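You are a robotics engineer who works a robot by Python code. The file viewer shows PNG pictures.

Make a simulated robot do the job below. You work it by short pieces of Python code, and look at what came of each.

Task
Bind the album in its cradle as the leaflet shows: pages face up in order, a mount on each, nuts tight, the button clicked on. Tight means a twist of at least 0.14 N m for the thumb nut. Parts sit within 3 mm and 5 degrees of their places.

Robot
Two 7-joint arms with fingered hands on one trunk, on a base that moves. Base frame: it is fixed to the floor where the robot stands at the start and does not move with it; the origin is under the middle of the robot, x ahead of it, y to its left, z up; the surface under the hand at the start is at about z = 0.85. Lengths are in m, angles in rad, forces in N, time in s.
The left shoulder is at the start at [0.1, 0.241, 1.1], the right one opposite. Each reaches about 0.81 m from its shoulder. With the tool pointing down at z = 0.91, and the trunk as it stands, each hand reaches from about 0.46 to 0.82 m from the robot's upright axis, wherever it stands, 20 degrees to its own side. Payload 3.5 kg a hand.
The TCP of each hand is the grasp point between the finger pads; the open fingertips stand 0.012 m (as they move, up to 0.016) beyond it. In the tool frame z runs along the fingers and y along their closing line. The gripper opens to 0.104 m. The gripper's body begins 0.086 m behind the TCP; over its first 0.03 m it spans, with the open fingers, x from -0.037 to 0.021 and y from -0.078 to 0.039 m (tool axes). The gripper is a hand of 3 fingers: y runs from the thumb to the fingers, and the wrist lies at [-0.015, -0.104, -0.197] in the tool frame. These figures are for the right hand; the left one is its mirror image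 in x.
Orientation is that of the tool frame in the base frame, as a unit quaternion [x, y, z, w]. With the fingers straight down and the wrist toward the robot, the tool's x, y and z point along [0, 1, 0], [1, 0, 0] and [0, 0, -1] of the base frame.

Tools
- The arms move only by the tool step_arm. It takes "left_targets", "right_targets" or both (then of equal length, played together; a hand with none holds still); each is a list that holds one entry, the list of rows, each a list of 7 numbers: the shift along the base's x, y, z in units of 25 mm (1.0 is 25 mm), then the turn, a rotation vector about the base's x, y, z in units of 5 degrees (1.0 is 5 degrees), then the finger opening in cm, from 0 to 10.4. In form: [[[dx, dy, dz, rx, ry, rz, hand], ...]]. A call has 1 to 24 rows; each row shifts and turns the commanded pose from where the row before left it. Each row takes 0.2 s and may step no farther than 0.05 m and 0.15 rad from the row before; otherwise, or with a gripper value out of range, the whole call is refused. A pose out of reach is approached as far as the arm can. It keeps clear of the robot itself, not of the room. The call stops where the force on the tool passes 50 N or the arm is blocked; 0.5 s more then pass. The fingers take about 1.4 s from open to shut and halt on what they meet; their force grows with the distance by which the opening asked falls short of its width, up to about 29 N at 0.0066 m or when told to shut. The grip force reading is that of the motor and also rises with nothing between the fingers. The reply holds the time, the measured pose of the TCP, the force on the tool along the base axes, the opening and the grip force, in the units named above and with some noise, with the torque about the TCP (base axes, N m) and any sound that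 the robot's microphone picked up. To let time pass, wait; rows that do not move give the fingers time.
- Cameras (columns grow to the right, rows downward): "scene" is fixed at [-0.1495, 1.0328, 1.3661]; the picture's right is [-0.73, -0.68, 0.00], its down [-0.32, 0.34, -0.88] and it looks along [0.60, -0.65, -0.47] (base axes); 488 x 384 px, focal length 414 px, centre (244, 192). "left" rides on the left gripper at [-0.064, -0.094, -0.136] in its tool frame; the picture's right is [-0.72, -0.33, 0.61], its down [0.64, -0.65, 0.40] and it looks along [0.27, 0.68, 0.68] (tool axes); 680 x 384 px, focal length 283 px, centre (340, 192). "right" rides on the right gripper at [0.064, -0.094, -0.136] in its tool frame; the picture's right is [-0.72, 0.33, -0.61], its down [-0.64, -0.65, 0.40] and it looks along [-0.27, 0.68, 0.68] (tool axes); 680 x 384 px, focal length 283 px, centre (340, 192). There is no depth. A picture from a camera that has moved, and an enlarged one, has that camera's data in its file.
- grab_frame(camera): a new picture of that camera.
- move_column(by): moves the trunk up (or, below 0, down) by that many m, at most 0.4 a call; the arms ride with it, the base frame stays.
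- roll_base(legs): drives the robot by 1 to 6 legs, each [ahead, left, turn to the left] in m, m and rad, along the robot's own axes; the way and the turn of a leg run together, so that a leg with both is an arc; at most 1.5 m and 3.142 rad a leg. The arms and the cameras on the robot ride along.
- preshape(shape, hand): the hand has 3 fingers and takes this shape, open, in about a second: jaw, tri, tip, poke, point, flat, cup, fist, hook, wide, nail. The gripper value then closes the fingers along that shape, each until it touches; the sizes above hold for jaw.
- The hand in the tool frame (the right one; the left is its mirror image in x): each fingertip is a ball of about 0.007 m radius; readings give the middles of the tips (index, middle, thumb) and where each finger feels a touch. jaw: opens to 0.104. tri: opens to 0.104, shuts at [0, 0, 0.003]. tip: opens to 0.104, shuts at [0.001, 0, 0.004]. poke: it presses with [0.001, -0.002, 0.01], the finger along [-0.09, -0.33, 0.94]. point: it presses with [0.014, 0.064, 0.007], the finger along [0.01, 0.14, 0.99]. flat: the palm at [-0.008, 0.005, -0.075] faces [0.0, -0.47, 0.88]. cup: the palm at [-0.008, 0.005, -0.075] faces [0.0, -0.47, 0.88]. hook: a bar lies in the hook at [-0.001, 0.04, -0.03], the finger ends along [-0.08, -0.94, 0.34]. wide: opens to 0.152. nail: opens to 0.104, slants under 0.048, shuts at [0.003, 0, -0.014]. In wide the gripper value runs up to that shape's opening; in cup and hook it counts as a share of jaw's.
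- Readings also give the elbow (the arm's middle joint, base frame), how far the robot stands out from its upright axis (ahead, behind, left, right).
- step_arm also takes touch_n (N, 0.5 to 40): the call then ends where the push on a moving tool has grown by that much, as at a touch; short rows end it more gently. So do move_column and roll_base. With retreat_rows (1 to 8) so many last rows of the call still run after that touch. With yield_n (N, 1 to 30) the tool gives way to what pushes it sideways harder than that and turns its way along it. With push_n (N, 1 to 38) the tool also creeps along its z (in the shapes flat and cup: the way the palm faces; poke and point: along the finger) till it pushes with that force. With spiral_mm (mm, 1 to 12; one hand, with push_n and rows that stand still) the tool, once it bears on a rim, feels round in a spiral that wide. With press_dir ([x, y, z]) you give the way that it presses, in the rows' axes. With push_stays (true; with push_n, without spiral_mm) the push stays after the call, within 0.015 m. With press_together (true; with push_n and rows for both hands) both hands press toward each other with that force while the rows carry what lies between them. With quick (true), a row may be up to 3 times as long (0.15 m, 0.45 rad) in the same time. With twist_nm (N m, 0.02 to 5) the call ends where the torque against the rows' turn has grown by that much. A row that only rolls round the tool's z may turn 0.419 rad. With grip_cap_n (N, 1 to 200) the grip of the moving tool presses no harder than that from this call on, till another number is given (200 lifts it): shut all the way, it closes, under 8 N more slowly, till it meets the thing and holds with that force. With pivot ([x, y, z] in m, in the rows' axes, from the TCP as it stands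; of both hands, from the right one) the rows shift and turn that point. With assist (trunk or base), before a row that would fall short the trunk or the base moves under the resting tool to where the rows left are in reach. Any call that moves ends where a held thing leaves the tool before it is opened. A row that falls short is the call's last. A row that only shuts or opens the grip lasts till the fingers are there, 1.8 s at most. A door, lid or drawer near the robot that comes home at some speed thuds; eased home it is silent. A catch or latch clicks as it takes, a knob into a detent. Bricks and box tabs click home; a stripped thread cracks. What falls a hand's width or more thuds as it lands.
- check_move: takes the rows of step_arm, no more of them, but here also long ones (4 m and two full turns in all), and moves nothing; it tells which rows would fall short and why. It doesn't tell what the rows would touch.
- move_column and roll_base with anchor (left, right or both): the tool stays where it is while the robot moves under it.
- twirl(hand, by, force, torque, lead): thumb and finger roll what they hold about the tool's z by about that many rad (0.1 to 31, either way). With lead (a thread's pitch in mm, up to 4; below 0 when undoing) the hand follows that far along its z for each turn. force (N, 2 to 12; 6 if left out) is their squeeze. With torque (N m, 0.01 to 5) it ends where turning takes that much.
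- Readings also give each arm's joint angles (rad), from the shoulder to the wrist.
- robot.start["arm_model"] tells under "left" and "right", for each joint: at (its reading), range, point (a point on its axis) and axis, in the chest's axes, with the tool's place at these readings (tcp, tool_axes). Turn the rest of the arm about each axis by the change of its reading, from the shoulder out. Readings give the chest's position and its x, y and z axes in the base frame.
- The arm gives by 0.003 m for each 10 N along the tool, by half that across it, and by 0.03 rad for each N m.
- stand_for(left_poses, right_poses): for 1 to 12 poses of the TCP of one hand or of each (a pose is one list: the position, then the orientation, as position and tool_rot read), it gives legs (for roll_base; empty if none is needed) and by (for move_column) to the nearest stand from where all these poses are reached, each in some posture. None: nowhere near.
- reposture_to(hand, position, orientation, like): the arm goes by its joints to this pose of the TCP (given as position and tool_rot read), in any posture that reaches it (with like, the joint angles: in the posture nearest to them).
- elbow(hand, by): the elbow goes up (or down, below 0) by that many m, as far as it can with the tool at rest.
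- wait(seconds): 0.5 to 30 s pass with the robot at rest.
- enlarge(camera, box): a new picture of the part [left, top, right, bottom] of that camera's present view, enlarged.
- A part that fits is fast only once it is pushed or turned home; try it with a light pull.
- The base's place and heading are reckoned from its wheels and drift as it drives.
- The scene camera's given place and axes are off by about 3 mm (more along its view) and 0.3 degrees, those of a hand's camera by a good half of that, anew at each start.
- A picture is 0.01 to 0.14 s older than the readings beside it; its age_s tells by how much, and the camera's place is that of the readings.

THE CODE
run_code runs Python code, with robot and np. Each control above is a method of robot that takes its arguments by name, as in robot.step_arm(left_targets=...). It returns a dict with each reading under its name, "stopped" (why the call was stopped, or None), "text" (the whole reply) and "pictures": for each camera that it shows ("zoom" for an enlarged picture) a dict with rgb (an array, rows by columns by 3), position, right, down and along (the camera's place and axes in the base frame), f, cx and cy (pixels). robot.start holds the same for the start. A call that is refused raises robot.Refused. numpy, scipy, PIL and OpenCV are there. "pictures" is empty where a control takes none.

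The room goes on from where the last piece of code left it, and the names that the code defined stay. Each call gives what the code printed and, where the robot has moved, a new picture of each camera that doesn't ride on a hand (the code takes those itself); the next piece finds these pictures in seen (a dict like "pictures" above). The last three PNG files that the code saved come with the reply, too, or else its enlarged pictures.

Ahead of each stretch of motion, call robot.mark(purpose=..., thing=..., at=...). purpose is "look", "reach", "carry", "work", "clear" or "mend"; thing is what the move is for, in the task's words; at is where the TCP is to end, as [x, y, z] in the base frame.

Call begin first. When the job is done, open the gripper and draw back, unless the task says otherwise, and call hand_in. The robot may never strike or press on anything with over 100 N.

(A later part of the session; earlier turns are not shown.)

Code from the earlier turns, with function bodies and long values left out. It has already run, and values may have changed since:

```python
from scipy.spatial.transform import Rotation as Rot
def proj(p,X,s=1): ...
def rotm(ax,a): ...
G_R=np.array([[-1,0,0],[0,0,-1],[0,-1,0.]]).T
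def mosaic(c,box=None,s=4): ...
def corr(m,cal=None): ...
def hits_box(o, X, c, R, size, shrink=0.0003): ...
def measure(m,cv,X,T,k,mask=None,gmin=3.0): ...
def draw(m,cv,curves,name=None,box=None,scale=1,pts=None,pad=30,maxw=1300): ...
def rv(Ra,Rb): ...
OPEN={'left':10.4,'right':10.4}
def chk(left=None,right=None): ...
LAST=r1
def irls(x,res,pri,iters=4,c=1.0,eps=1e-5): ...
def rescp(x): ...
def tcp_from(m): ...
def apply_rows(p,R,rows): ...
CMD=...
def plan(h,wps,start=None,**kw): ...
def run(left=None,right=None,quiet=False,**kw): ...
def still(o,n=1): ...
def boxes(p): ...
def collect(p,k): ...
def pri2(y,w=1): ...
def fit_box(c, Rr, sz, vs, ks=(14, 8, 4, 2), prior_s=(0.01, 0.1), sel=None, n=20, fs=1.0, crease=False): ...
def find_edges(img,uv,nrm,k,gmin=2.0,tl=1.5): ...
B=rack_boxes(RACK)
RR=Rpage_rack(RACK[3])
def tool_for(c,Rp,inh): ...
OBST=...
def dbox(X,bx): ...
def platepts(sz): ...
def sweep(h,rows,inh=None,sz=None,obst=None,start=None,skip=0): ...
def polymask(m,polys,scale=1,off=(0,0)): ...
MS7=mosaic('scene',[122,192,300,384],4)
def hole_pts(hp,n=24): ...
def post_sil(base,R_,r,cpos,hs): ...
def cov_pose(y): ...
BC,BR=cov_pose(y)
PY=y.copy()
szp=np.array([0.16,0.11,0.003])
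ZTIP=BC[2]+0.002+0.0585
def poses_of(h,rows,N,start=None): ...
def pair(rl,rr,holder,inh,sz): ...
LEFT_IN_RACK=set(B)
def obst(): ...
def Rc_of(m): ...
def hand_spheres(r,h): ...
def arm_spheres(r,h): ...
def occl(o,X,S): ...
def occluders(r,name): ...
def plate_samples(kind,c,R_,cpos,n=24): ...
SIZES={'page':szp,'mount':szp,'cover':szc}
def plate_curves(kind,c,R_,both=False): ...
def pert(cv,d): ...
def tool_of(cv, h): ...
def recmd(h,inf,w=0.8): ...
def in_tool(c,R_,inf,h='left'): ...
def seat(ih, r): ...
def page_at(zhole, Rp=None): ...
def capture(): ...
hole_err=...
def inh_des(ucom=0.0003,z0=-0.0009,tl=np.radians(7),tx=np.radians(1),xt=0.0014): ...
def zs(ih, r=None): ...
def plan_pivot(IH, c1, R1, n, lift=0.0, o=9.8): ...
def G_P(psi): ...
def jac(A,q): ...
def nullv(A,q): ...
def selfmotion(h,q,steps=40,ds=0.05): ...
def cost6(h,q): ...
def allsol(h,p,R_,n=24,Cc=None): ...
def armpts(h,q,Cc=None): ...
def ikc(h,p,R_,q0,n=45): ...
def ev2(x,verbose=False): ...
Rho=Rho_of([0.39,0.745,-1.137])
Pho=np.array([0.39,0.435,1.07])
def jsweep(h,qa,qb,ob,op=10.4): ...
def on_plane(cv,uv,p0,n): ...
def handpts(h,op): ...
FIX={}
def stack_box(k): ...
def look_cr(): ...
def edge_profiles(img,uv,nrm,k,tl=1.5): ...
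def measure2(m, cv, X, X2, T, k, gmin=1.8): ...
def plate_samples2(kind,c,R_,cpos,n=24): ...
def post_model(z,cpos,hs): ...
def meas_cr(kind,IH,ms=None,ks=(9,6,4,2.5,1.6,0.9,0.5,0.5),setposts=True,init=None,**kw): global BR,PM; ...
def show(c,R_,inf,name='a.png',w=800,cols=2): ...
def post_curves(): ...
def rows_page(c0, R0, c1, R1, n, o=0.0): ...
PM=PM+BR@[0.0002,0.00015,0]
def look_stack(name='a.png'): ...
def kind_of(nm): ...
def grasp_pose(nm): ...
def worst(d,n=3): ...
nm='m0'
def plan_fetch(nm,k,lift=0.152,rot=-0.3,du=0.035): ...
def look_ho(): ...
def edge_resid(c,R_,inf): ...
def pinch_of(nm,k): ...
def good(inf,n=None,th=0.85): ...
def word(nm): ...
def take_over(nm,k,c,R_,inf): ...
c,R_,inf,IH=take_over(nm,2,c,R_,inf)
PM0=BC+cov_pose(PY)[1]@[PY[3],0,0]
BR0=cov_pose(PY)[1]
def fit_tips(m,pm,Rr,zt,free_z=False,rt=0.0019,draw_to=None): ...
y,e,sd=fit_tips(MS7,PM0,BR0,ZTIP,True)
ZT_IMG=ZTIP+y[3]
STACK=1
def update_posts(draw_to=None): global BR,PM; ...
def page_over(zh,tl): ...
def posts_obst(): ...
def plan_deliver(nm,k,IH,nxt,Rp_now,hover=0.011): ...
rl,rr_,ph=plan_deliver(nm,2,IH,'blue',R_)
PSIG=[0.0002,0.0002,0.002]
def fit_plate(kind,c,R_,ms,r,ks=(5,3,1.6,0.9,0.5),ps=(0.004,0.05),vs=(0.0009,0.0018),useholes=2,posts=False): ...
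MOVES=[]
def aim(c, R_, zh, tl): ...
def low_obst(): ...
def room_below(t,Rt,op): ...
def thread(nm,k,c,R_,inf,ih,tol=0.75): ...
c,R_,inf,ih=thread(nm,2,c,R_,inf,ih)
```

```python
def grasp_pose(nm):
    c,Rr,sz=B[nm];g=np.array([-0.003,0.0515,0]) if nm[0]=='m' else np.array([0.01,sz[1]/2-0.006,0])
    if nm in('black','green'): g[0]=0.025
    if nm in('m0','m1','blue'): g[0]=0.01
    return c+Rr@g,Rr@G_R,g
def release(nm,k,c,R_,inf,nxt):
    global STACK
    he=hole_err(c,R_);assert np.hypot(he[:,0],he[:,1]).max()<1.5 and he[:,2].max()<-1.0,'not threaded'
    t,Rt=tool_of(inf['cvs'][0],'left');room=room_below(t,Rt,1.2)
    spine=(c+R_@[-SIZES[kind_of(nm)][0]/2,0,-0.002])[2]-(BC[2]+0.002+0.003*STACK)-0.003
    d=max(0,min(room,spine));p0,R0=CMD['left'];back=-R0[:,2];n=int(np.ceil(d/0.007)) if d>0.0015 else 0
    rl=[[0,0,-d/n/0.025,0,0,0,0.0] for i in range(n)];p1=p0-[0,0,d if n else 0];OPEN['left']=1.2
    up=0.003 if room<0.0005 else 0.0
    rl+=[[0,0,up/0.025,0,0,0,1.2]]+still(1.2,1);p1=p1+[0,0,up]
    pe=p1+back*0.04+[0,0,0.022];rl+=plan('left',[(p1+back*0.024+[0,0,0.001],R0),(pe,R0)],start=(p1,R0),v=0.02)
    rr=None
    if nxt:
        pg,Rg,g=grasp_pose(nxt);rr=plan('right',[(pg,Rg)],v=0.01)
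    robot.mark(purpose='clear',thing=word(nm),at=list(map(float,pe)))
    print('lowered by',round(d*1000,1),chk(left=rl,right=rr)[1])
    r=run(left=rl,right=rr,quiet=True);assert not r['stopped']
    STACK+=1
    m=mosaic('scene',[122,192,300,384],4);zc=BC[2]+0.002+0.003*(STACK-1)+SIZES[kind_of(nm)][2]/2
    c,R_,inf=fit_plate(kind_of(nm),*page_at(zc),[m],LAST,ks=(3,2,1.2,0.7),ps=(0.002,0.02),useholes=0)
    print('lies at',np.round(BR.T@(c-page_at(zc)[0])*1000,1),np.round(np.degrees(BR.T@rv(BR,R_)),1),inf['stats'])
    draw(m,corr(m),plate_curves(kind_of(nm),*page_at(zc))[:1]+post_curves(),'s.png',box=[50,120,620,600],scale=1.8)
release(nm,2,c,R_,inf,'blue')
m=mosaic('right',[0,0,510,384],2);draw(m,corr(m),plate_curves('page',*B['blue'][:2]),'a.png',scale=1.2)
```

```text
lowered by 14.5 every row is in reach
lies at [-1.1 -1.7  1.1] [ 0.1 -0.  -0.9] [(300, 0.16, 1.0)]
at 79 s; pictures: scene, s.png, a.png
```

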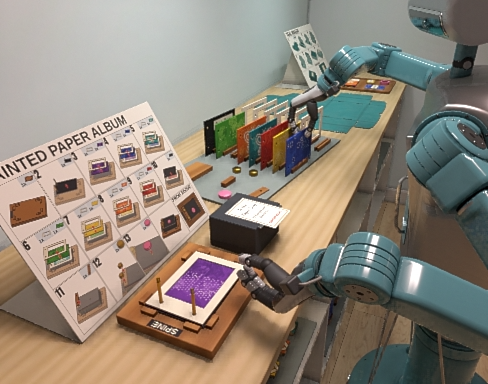

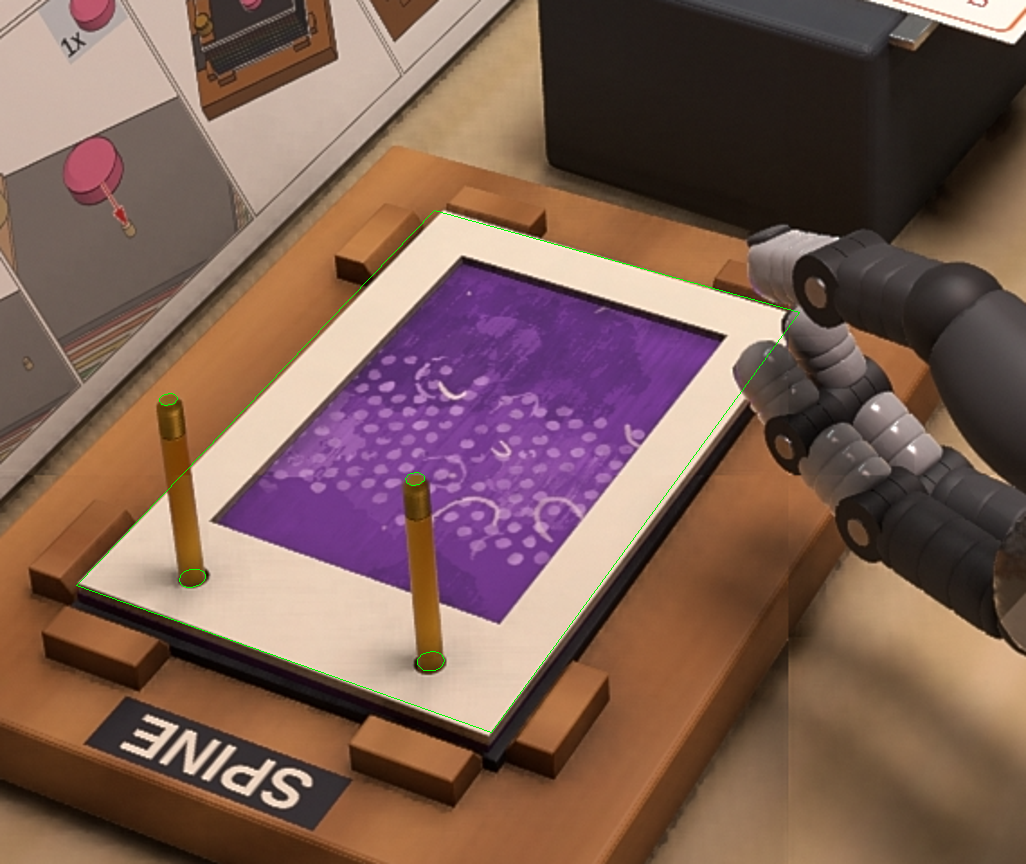

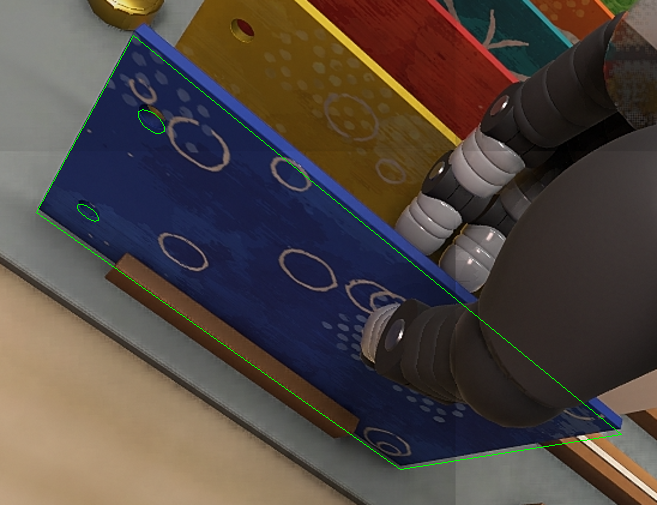

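```python
FF=np.array([0.0016,-0.0018,0.0])
def thread(nm,k,c,R_,inf,ih,tol=0.8):
    kd=kind_of(nm);tl=pinch_of(nm,k)[2];half=SIZES[kd][2]/2
    def toward(c,R_,z,gain):
        he=hole_err(c,R_).mean(0)/1000;c1,R1=aim(c,R_,z,tl);return c1+BR@[(1-gain)*he[0],(1-gain)*he[1],0],R1
    for it in range(4):
        he=hole_err(c,R_)
        if np.hypot(he[:,0],he[:,1]).max()<(tol+0.35 if it else tol) and he[:,2].max()<12: break
        assert it<3,'not lined up'
        z=ZTIP+half+0.0035
        if he[:,2].min()<7: z=ZTIP+he[:,2].mean()/1000
        rows=rows_page(c,R_,*toward(c,R_,z,0.7 if it==0 else 1.0),2 if it==0 else 1)+still(0.0)
        r=run(left=rows,quiet=True);assert not r['stopped']
        c,R_,inf,ih=meas_cr(kd,ih,setposts=False,ks=(4,2.5,1.6,0.9,0.5,0.5));assert good(inf)
        MOVES.append((nm,'fix',he.mean(0),hole_err(c,R_).mean(0),(z-ZTIP)*1000))
    he=hole_err(c,R_);t,Rt=tool_of(inf['cvs'][0],'left');room=room_below(t,Rt,0.0)
    z0=he[:,2].mean()/1000;dz=min(z0+half+0.005,room);n=int(np.ceil(dz/0.0042))
    c1=c-BR@[0.5*he[:,0].mean()/1000,0.5*he[:,1].mean()/1000,dz/n]
    rows=rows_page(c,R_,c1,R_,1)+[[0,0,-dz/n/0.025,0,0,0,0.0]]*(n-1)
    r=run(left=rows,touch_n=3,quiet=True);print('thread',round(dz*1000,1),'room',room,r['stopped'],r['left_contact_force'])
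    c,R_,inf,ih=meas_cr(kd,ih,setposts=False,ks=(5,3,1.6,0.9,0.5,0.5),useholes=0)
    MOVES.append((nm,'thread',he.mean(0),hole_err(c,R_).mean(0),-dz*1000))
    return c,R_,inf,ih
ST={}
def fetch(nm,k):
    kd=kind_of(nm)
    robot.mark(purpose='reach',thing=word(nm),at=list(map(float,grasp_pose(nm)[0])))
    r=run(right=still(0.0),quiet=True);print(nm,'right touch',r.get('right_touch'),r['right_finger_force']);assert len(r.get('right_touch') or [])==3
    LEFT_IN_RACK.discard(nm);fetch2(nm,k)
def fetch2(nm,k,**kw):
    kd=kind_of(nm);rl,rr,inhR,pH=plan_fetch(nm,k,**kw);ck=chk(left=rl,right=rr);w_=[x for x in worst(sweep('right',rr,inhR,SIZES[kd],obst(),skip=2),4) if x[0]!='table'];pr=pair(rl,rr,'right',inhR,SIZES[kd])
    print(ck,w_,pr[1].min(),pr[3].min());assert ck[1].startswith('every') and w_[0][1][0]>0.012 and pr[3].min()>0.012
    robot.mark(purpose='carry',thing=word(nm),at=list(map(float,pH)))
    r=run(left=rl,right=rr,quiet=True);assert not r['stopped']
    ms=look_ho();c,R_,inf=fit_plate(kd,Pho+Rho@[0,0.002,0.003],Rot.from_rotvec(Rho@np.radians([-2.5,-2.5,0.5])).as_matrix()@Rho,ms,LAST,ks=(9,6,4,2.5,1.6,0.9,0.5))
    ST.update(c=c,R=R_,inf=inf);show(c,R_,inf,'h.png',w=520,cols=3)
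    print('at hand-over',np.round(Rho.T@(c-Pho)*1000,1),np.round(np.degrees(Rho.T@rv(Rho,R_)),1),inf['stats'],'qL',np.round(r['left_joint angles'],2));assert good(inf)
def handover(nm,k):
    c,R_,inf,IH=take_over(nm,k,ST['c'],ST['R'],ST['inf']);ST.update(c=c,R=R_,inf=inf,IH=IH);assert good(inf)
def deliver(nm,k,nxt):
    global PM
    kd=kind_of(nm);update_posts();IH=ST['IH'];pm=PM.copy();PM=PM+BR@FF
    try: rl,rr,ph=plan_deliver(nm,k,IH,nxt,ST['R'])
    finally: PM=pm
    ck=chk(left=rl,right=rr);w1=worst(sweep('left',rl,IH,SIZES[kd],{**OBST,**posts_obst(),'stack':stack_box(STACK)}));w2=worst(sweep('right',rr,obst=obst()),1);print(ck,w1,w2)
    assert ck[1].startswith('every') and w1[0][1][0]>0.006 and w2[0][1][0]>0.008
    robot.mark(purpose='carry',thing=word(nm),at=list(map(float,ph-[0,0,0.02])))
    r=run(left=rl,right=rr,quiet=True);assert not r['stopped'];print('qL',np.round(r['left_joint angles'],2))
    c,R_,inf,ih=meas_cr(kd,IH,setposts=False,ks=(7,5,3,1.6,0.9,0.5,0.5));ST.update(c=c,R=R_,inf=inf,IH=ih);show(c,R_,inf,'t.png',w=600);assert good(inf)
def put(nm,k,nxt):
    c,R_,inf,ih=thread(nm,k,ST['c'],ST['R'],ST['inf'],ST['IH']);ST.update(c=c,R=R_,inf=inf,IH=ih);show(c,R_,inf,'t.png',w=600);assert good(inf)
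    release(nm,k,c,R_,inf,nxt)
SEQ=['purple','m0','blue','m1','teal','m2','green','m3','yellow','m4','orange','m5','red','m6','black',None]
def cycle(k):
    nm,nxt=SEQ[k-1],SEQ[k];assert STACK==k-1
    fetch(nm,k);handover(nm,k);deliver(nm,k,nxt);put(nm,k,nxt)
cycle(3)
```

```text
blue right touch [[0.0068, 0.0013, 0.0038], [-0.0083, 0.0009, 0.0042], [0.0014, -0.0022, 0.002]] 25.0
(16, 'every row is in reach') [('yellow', (0.036, 2)), ('m1', (0.063, 2)), ('box', (0.067, 12))] 0.1 0.015
at hand-over [ 1.  -1.1  2.6] [-1.7 -1.6  1.3] [(178, 0.37, 0.95), (145, 0.26, 0.92), (51, 0.24, 0.96)] qL [-0.32  1.19  0.82  2.21 -1.09  1.03 -1.62]
round it: tcp error in plate [0.3 0.9 0.8] [(153, 0.29, 0.97), (146, 0.22, 0.93), (112, 0.36, 0.84)]
Traceback (most recent call last):
  File "code78", line 58, in <module>
    cycle(3)
    ~~~~~^^^
  File "code78", line 57, in cycle
    fetch(nm,k);handover(nm,k);deliver(nm,k,nxt);put(nm,k,nxt)
                ~~~~~~~~^^^^^^
  File "code78", line 40, in handover
    c,R_,inf,IH=take_over(nm,k,ST['c'],ST['R'],ST['inf']);ST.update(c=c,R=R_,inf=inf,IH=IH);assert good(inf)
                ~~~~~~~~~^^^^^^^^^^^^^^^^^^^^^^^^^^^^^^^^
  File "code73", line 21, in take_over
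    print('round it: tcp error in plate',np.round(e*1000,1),inf['stats']);assert good(inf)
                                                                                 ~~~~^^^^^
AssertionError
at 85 s; pictures: scene, h.png
```

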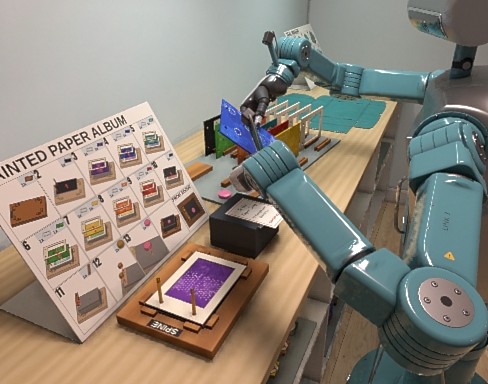

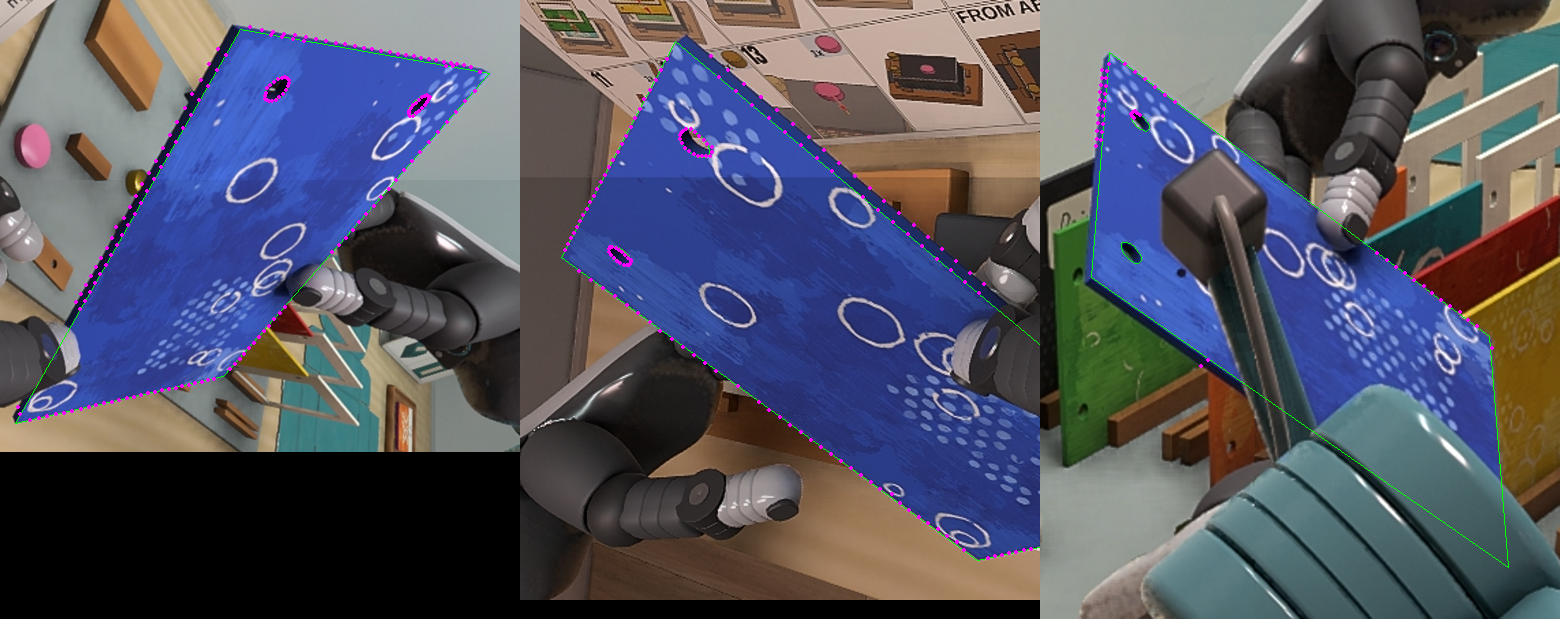

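```python
import inspect
def good(inf,n=None,th=0.75): return min(s[2] for s in inf['stats'][:len(inf['ms'])] if s[0]>25)>=th
nm,k='blue',3;kd='page';gp,psi,tl=pinch_of(nm,k)
r=run(left=still(0.0),quiet=True);print('left touch',r.get('left_touch'),r['left_finger_force'],r['left_mean force'])
assert not r['stopped'] and len(r.get('left_touch') or [])==3
r=run(right=still(1.6),quiet=True)
c,R_,inf=fit_plate(kd,ST['c'],ST['R'],look_ho(),LAST,ks=(9,6,4,2.5,1.6,0.9,0.5));ih=in_tool(c,R_,inf)
print('held by left: tcp in plate',np.round(-ih[1].T@ih[0]*1000,1),'turn',np.round(np.degrees(rv(G_P(psi).T,ih[1])),1),inf['stats'],r.get('left_touch'),r['right_opening'])
ST.update(c=c,R=R_,inf=inf,IH=ih);show(c,R_,inf,'h.png',w=520,cols=3);assert good(inf)
```

```text
left touch [[-0.0082, 0.0025, 0.0041], [0.0107, 0.0015, 0.0049], [-0.0002, -0.0016, 0.0025]] 24.7 [-0.11, -0.02, 0.25]
held by left: tcp in plate [ 30.9 -47.4   0.7] turn [ 2.2  0.4 -1.2] [(164, 0.27, 0.97), (141, 0.26, 0.93), (106, 0.32, 0.88)] [[-0.0071, 0.0016, 0.0039], [0.0117, 0.0021, 0.0041], [0.0003, -0.0009, 0.0035]] 0.0175
at 87 s; pictures: scene, h.png
```

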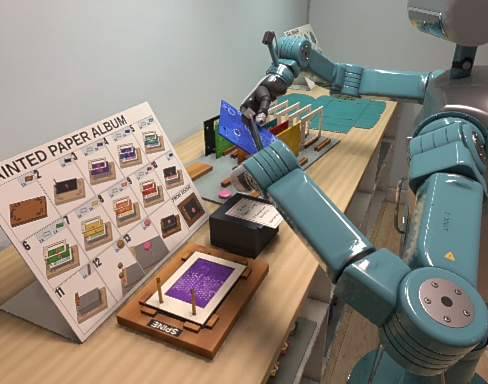

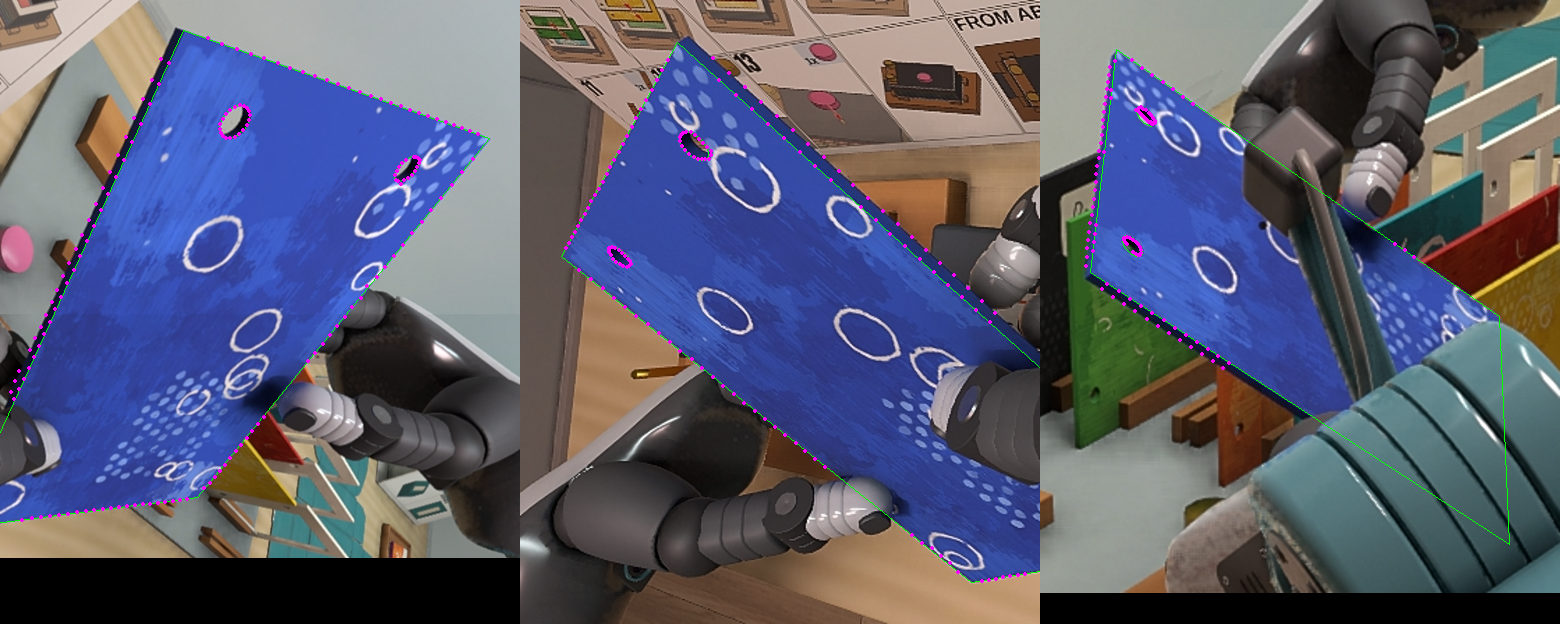

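```python
deliver('blue',3,'m1'); put('blue',3,'m1')
for m_ in MOVES[-3:]: print(m_)
```

```text
posts vs first place [-0.53 -0.34  0.  ] -0.19 step [-0.06  0.04 -0.76] 0.39 [0.12 0.1 ]
(17, 'every row is in reach') [('post-1', (0.011, 13)), ('post1', (0.011, 14)), ('stack', (0.029, 13))] [('m1', (0.019, 16))]
qL [-0.71  0.76  1.19  2.28 -1.36  1.12 -0.51]
tcp in page [ 31.  -46.8   0.2] turn in hand [-0.33 -0.32 -0.13] [(162, 0.28, 0.94), (178, 0.26, 0.97), (11, 0.65, 0.82), (46, 0.6, 0.85)] 
 tool-cmd [0.4 0.4 2.3] posts moved [ 0.04 -0.04  0.26] 
 holes [[0.85, -2.39, 13.2], [1.15, -2.39, 13.63]] tilt [-0.37 -6.05  0.29]
tcp in page [ 31.  -46.9   0.2] turn in hand [ 0.03 -0.   -0.02] [(165, 0.26, 0.95), (184, 0.21, 0.98), (8, 0.5, 1.0), (35, 0.62, 0.89)] 
 tool-cmd [0.5 0.4 2.3] posts moved [ 0.05 -0.07  0.12] 
 holes [[0.06, -0.97, 4.69], [0.28, -0.97, 5.15]] tilt [-0.4  -6.07  0.23]
thread 11.4 room 0.025 None [0.2, 0.2, -0.9]
tcp in page [ 30.8 -46.9   0.2] turn in hand [0.01 0.28 0.01] [(130, 0.35, 0.9), (150, 0.2, 0.99), (3, 0.59, 1.0), (23, 0.64, 0.83)] 
 tool-cmd [-0.9  0.9  1.3] posts moved [ 0.05 -0.03 -0.38] 
 holes [[-0.31, -1.02, -7.72], [-0.46, -1.02, -7.26]] tilt [-0.41 -6.09 -0.11]
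lowered by 11.5 every row is in reach
lies at [ 0.9  0.3 -0.6] [ 0.1 -0.  -0.8] [(169, 0.39, 0.99)]
('m0', 'thread', array([ 0.455, -0.52 ,  5.255]), array([-0.365,  0.26 , -5.26 ]), np.float64(-11.755))
('blue', 'fix', array([ 1.   , -2.39 , 13.415]), array([ 0.17, -0.97,  4.92]), np.float64(4.999999999999893))
('blue', 'thread', array([ 0.17, -0.97,  4.92]), array([-0.385, -1.02 , -7.49 ]), np.float64(-11.42))
at 95 s; pictures: scene, t.png, s.png
```

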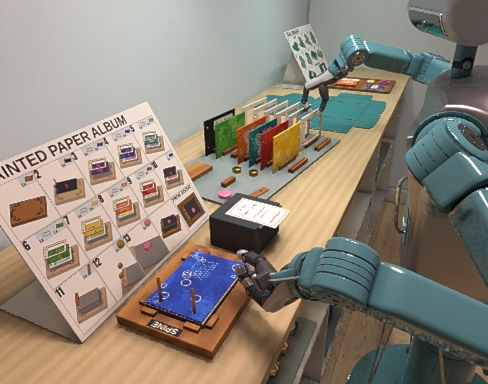

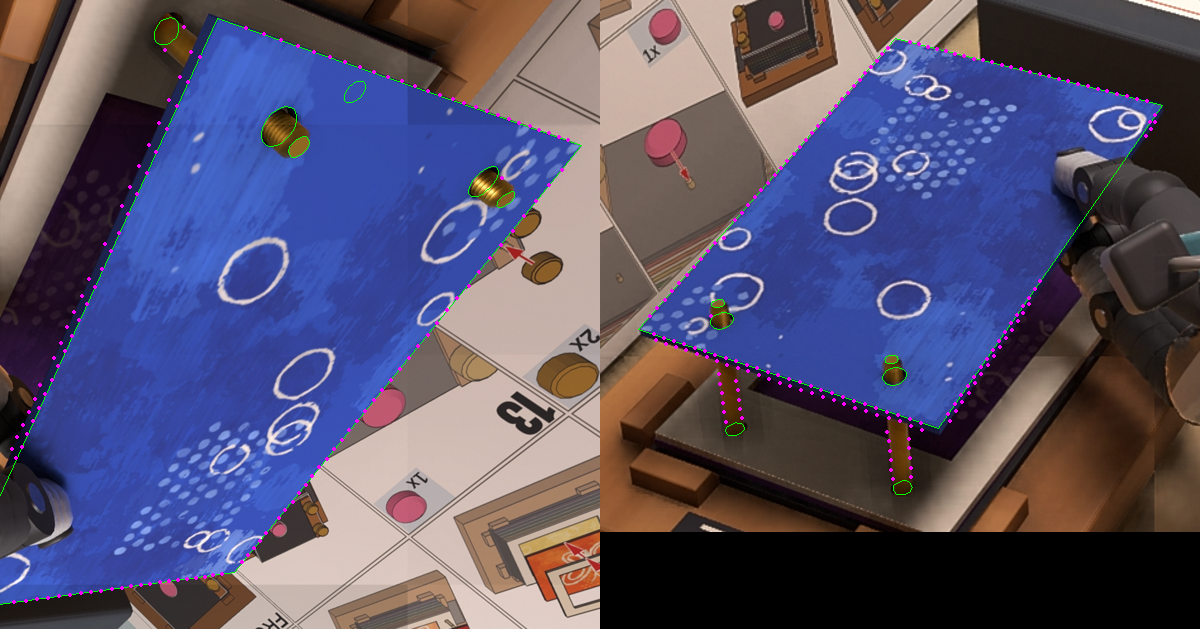

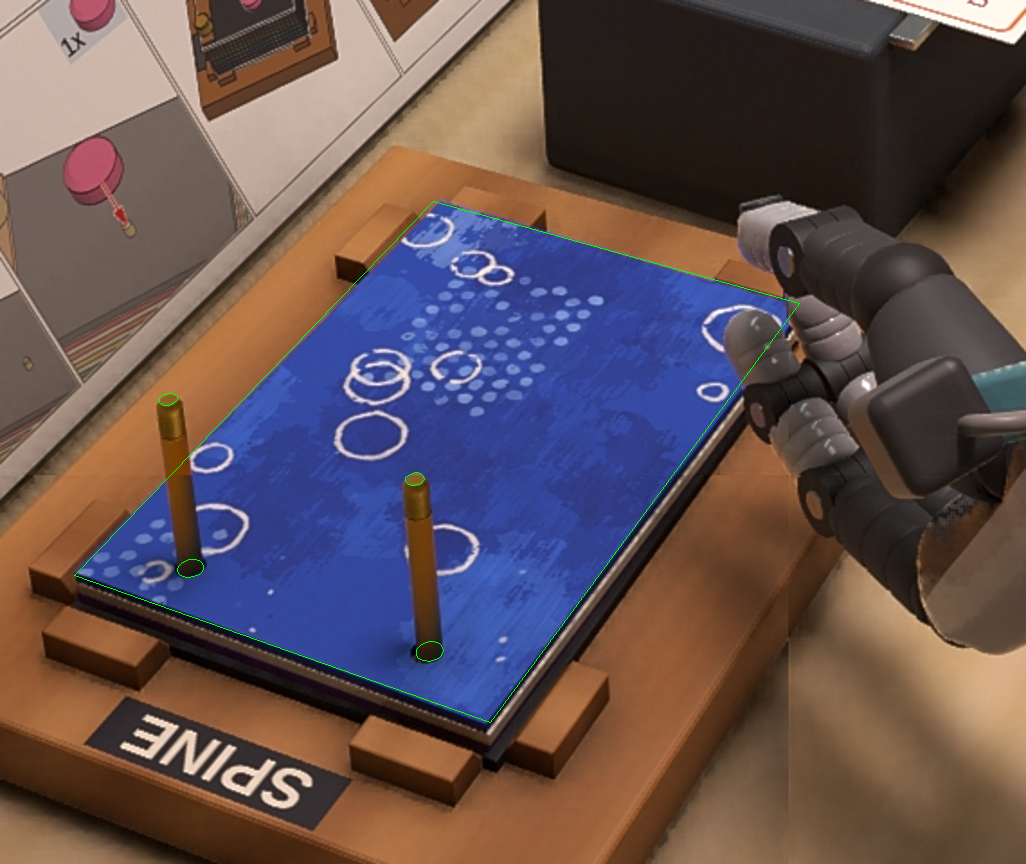

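```python
for m_ in MOVES: print(m_)
cycle(4)
for m_ in MOVES[-3:]: print(m_)
```

```text
('m0', 'fix', array([-2.05,  2.5 ,  9.76]), array([ 0.85, -1.37,  5.17]), np.float64(4.999999999999893))
('m0', 'fix', array([ 0.85, -1.37,  5.17]), array([ 0.455, -0.52 ,  5.255]), np.float64(5.170000000000008))
('m0', 'thread', array([ 0.455, -0.52 ,  5.255]), array([-0.365,  0.26 , -5.26 ]), np.float64(-11.755))
('blue', 'fix', array([ 1.   , -2.39 , 13.415]), array([ 0.17, -0.97,  4.92]), np.float64(4.999999999999893))
('blue', 'thread', array([ 0.17, -0.97,  4.92]), array([-0.385, -1.02 , -7.49 ]), np.float64(-11.42))
m1 right touch [[0.0073, 0.0002, 0.0026], [-0.0104, 0.0, 0.004], [0.0018, -0.0033, 0.0023]] 25.0
(18, 'every row is in reach') [('yellow', (0.025, 3)), ('red', (0.036, 3)), ('m2', (0.041, 3))] 0.108 0.018
at hand-over [2.9 1.5 5.2] [-3.5 -4.3  0.6] [(294, 0.33, 0.96), (246, 0.32, 0.96), (183, 0.32, 0.95)] qL [-0.32  1.05  0.83  2.25 -1.14  0.98 -1.54]
round it: tcp error in plate [-2.4 -0.9  1.8] [(242, 0.33, 0.97), (245, 0.34, 0.96), (142, 0.38, 0.85)]
left touch [[-0.0084, 0.0025, 0.0034], [0.0113, 0.0011, 0.0032], [0.0003, -0.0012, 0.0016]] 24.9 [0.14, -0.17, -0.08]
held by left: tcp in plate [ 12.9 -50.4  -0. ] turn [ 1.1  0.4 -2.1] [(270, 0.32, 0.95), (234, 0.3, 0.94), (135, 0.46, 0.89)] [[-0.0067, 0.0017, 0.0036], [0.0124, 0.0007, 0.0025], [0.0002, -0.0012, 0.0016]] 0.0172
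posts vs first place [-0.46 -0.35  0.  ] -0.14 step [ 0.07 -0.01  0.82] 0.39 [0.11 0.09]
(15, 'every row is in reach') [('post-1', (0.011, 13)), ('post1', (0.011, 14)), ('stack', (0.026, 14))] [('teal', (0.017, 13))]
qL [-0.73  0.69  1.21  2.36 -1.52  1.06 -0.34]
tcp in page [ 13.3 -50.5   0.1] turn in hand [ 1.08 -1.53  1.99] [(274, 0.28, 0.91), (338, 0.22, 1.0), (15, 0.12, 0.87), (42, 0.69, 0.88)] 
 tool-cmd [-1.1  1.7  0.7] posts moved [ 0.01 -0.02 -0.13] 
 holes [[-3.09, -4.3, 15.81], [-1.4, -4.25, 14.23]] tilt [ 1.47 -4.37  1.46]
tcp in page [ 13.3 -50.4   0.1] turn in hand [-0.01 -0.02  0.03] [(274, 0.28, 0.91), (338, 0.26, 0.97), (12, 0.11, 0.92), (38, 0.7, 0.89)] 
 tool-cmd [-0.3  1.3  2.3] posts moved [ 0.   -0.03 -0.11] 
 holes [[-0.54, -1.24, 7.23], [-0.15, -1.24, 6.89]] tilt [ 0.32 -5.89  0.33]
tcp in page [ 13.3 -50.5   0.1] turn in hand [ 0.01  0.02 -0.01] [(275, 0.32, 0.92), (340, 0.2, 0.99), (13, 0.21, 0.85), (35, 0.72, 0.86)] 
 tool-cmd [-0.4  1.5  1.5] posts moved [ 0.02 -0.03 -0.17] 
 holes [[0.08, 0.37, 6.03], [-0.13, 0.37, 5.87]] tilt [ 0.13 -6.01 -0.19]
thread 12.4 room 0.025500000000000002 None [-0.3, -0.4, 0.1]
tcp in page [ 13.3 -50.5   0.1] turn in hand [ 0.05 -0.01 -0.  ] [(236, 0.31, 0.93), (295, 0.18, 0.99), (7, 0.16, 1.0), (22, 0.55, 0.95)] 
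 tool-cmd [0.1 1.5 2.3] posts moved [-0.02  0.04  0.47] 
 holes [[0.37, 0.72, -5.64], [0.09, 0.72, -5.87]] tilt [ 0.19 -6.04 -0.26]
lowered by 10.0 every row is in reach
lies at [-1.3 -2.2  1.3] [ 0.2  0.  -0.8] [(296, 0.21, 0.95)]
('m1', 'fix', array([-2.245, -4.275, 15.02 ]), array([-0.345, -1.24 ,  7.06 ]), np.float64(4.999999999999893))
('m1', 'fix', array([-0.345, -1.24 ,  7.06 ]), array([-0.025,  0.37 ,  5.95 ]), np.float64(7.059999999999955))
('m1', 'thread', array([-0.025,  0.37 ,  5.95 ]), array([ 0.23 ,  0.72 , -5.755]), np.float64(-12.45))
at 111 s; pictures: scene, h.png, t.png, s.png
```

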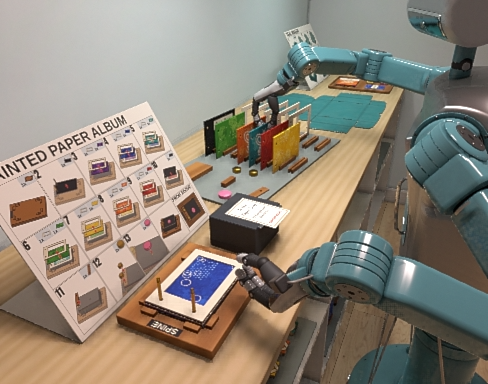

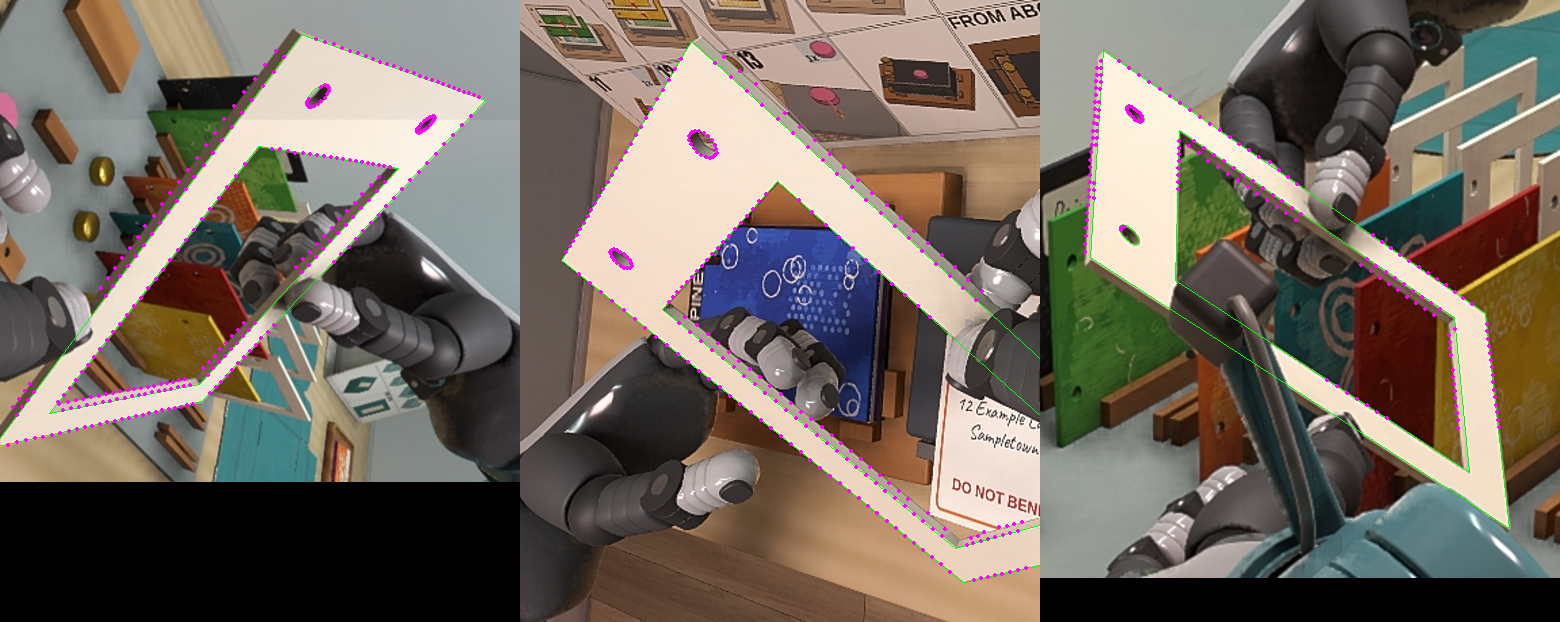

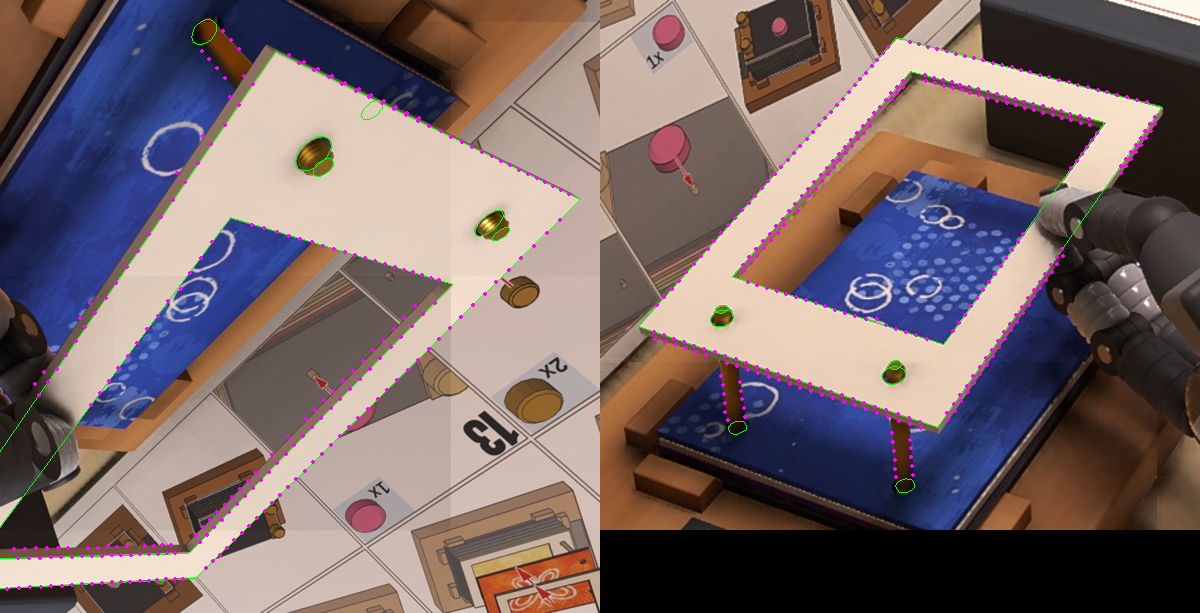

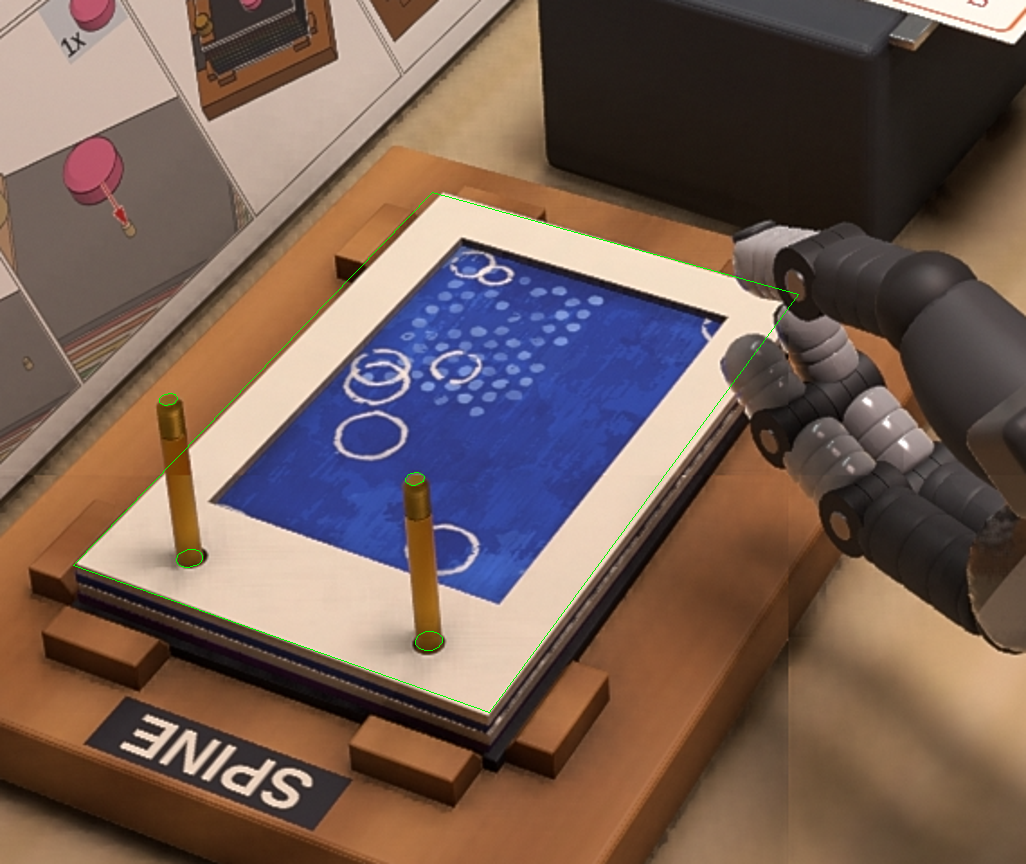

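```python
FF=np.array([0.0012,0.0003,0])
cycle(5)
for m_ in MOVES[-3:]: print(m_)
```

```text
teal right touch [[0.0053, 0.0008, 0.003], [-0.0108, 0.0008, 0.0035], [0.0001, -0.0023, 0.0026]] 24.9
(16, 'every row is in reach') [('red', (0.013, 5)), ('yellow', (0.02, 6)), ('orange', (0.036, 2)), ('m3', (0.044, 2))] 0.1 0.015
at hand-over [0.8 1.3 0.2] [-2.3 -1.6  2.5] [(179, 0.36, 0.93), (148, 0.3, 0.97), (55, 0.35, 0.96)] qL [-0.33  1.19  0.82  2.2  -1.08  1.03 -1.63]
round it: tcp error in plate [-0.2  0.4  1.4] [(155, 0.27, 0.97), (148, 0.28, 0.97), (119, 0.42, 0.87)]
left touch [[-0.0063, -0.0001, 0.004], [0.0098, 0.0003, 0.0033], [-0.0002, -0.0028, 0.0018]] 25.5 [-0.04, 0.18, 0.06]
held by left: tcp in plate [ 29.9 -47.8  -0.9] turn [ 2.8  0.1 -3.1] [(164, 0.25, 0.97), (145, 0.3, 0.97), (114, 0.4, 0.89)] [[-0.0049, 0.0014, 0.0038], [0.0093, 0.0005, 0.0039], [-0.0007, -0.0023, 0.0022]] 0.0161
posts vs first place [-0.46 -0.34  0.  ] -0.13 step [-0.    0.01  0.28] 0.34 [0.11 0.09]
(17, 'every row is in reach') [('post1', (0.011, 13)), ('post-1', (0.011, 13)), ('stack', (0.022, 13))] [('m2', (0.019, 16))]
qL [-0.7   0.77  1.18  2.28 -1.39  1.12 -0.52]
tcp in page [ 29.8 -47.3  -1.5] turn in hand [-0.05 -0.54  0.23] [(172, 0.28, 0.95), (195, 0.32, 0.98), (11, 0.44, 1.0), (46, 0.57, 0.91)] 
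 tool-cmd [0.2 1.3 3. ] posts moved [-0.04 -0.04 -0.5 ] 
 holes [[-0.47, -0.25, 14.54], [-0.04, -0.25, 14.59]] tilt [-0.03 -5.96  0.38]
tcp in page [ 29.7 -47.4  -1.4] turn in hand [-0.07 -0.07  0.08] [(171, 0.34, 0.97), (194, 0.21, 0.98), (7, 0.56, 1.0), (34, 0.68, 0.82)] 
 tool-cmd [1.2 1.6 2.1] posts moved [ 0.1  -0.01  0.07] 
 holes [[0.04, 1.02, 4.3], [0.02, 1.02, 4.36]] tilt [-0.05 -5.8  -0.01]
thread 10.8 room 0.0145 None [-0.5, 0.3, 0.8]
tcp in page [ 29.7 -47.4  -1.5] turn in hand [ 0.02 -0.04 -0.01] [(134, 0.33, 0.99), (156, 0.17, 1.0), (0, 0, 0), (20, 0.68, 0.7)] 
 tool-cmd [0.7 1.4 1.9] posts moved [ 0.02 -0.   -0.36] 
 holes [[0.07, -0.01, -6.58], [0.07, -0.01, -6.6]] tilt [ 0.02 -5.81  0.  ]
lowered by 2.0 every row is in reach
lies at [ 0.5 -0.2 -0.9] [-0.  -0.  -0.8] [(167, 0.33, 1.0)]
('m1', 'thread', array([-0.025,  0.37 ,  5.95 ]), array([ 0.23 ,  0.72 , -5.755]), np.float64(-12.45))
('teal', 'fix', array([-0.255, -0.25 , 14.565]), array([0.03, 1.02, 4.33]), np.float64(4.999999999999893))
('teal', 'thread', array([0.03, 1.02, 4.33]), array([ 0.07, -0.01, -6.59]), np.float64(-10.83))
at 128 s; pictures: scene, h.png, t.png, s.png
```

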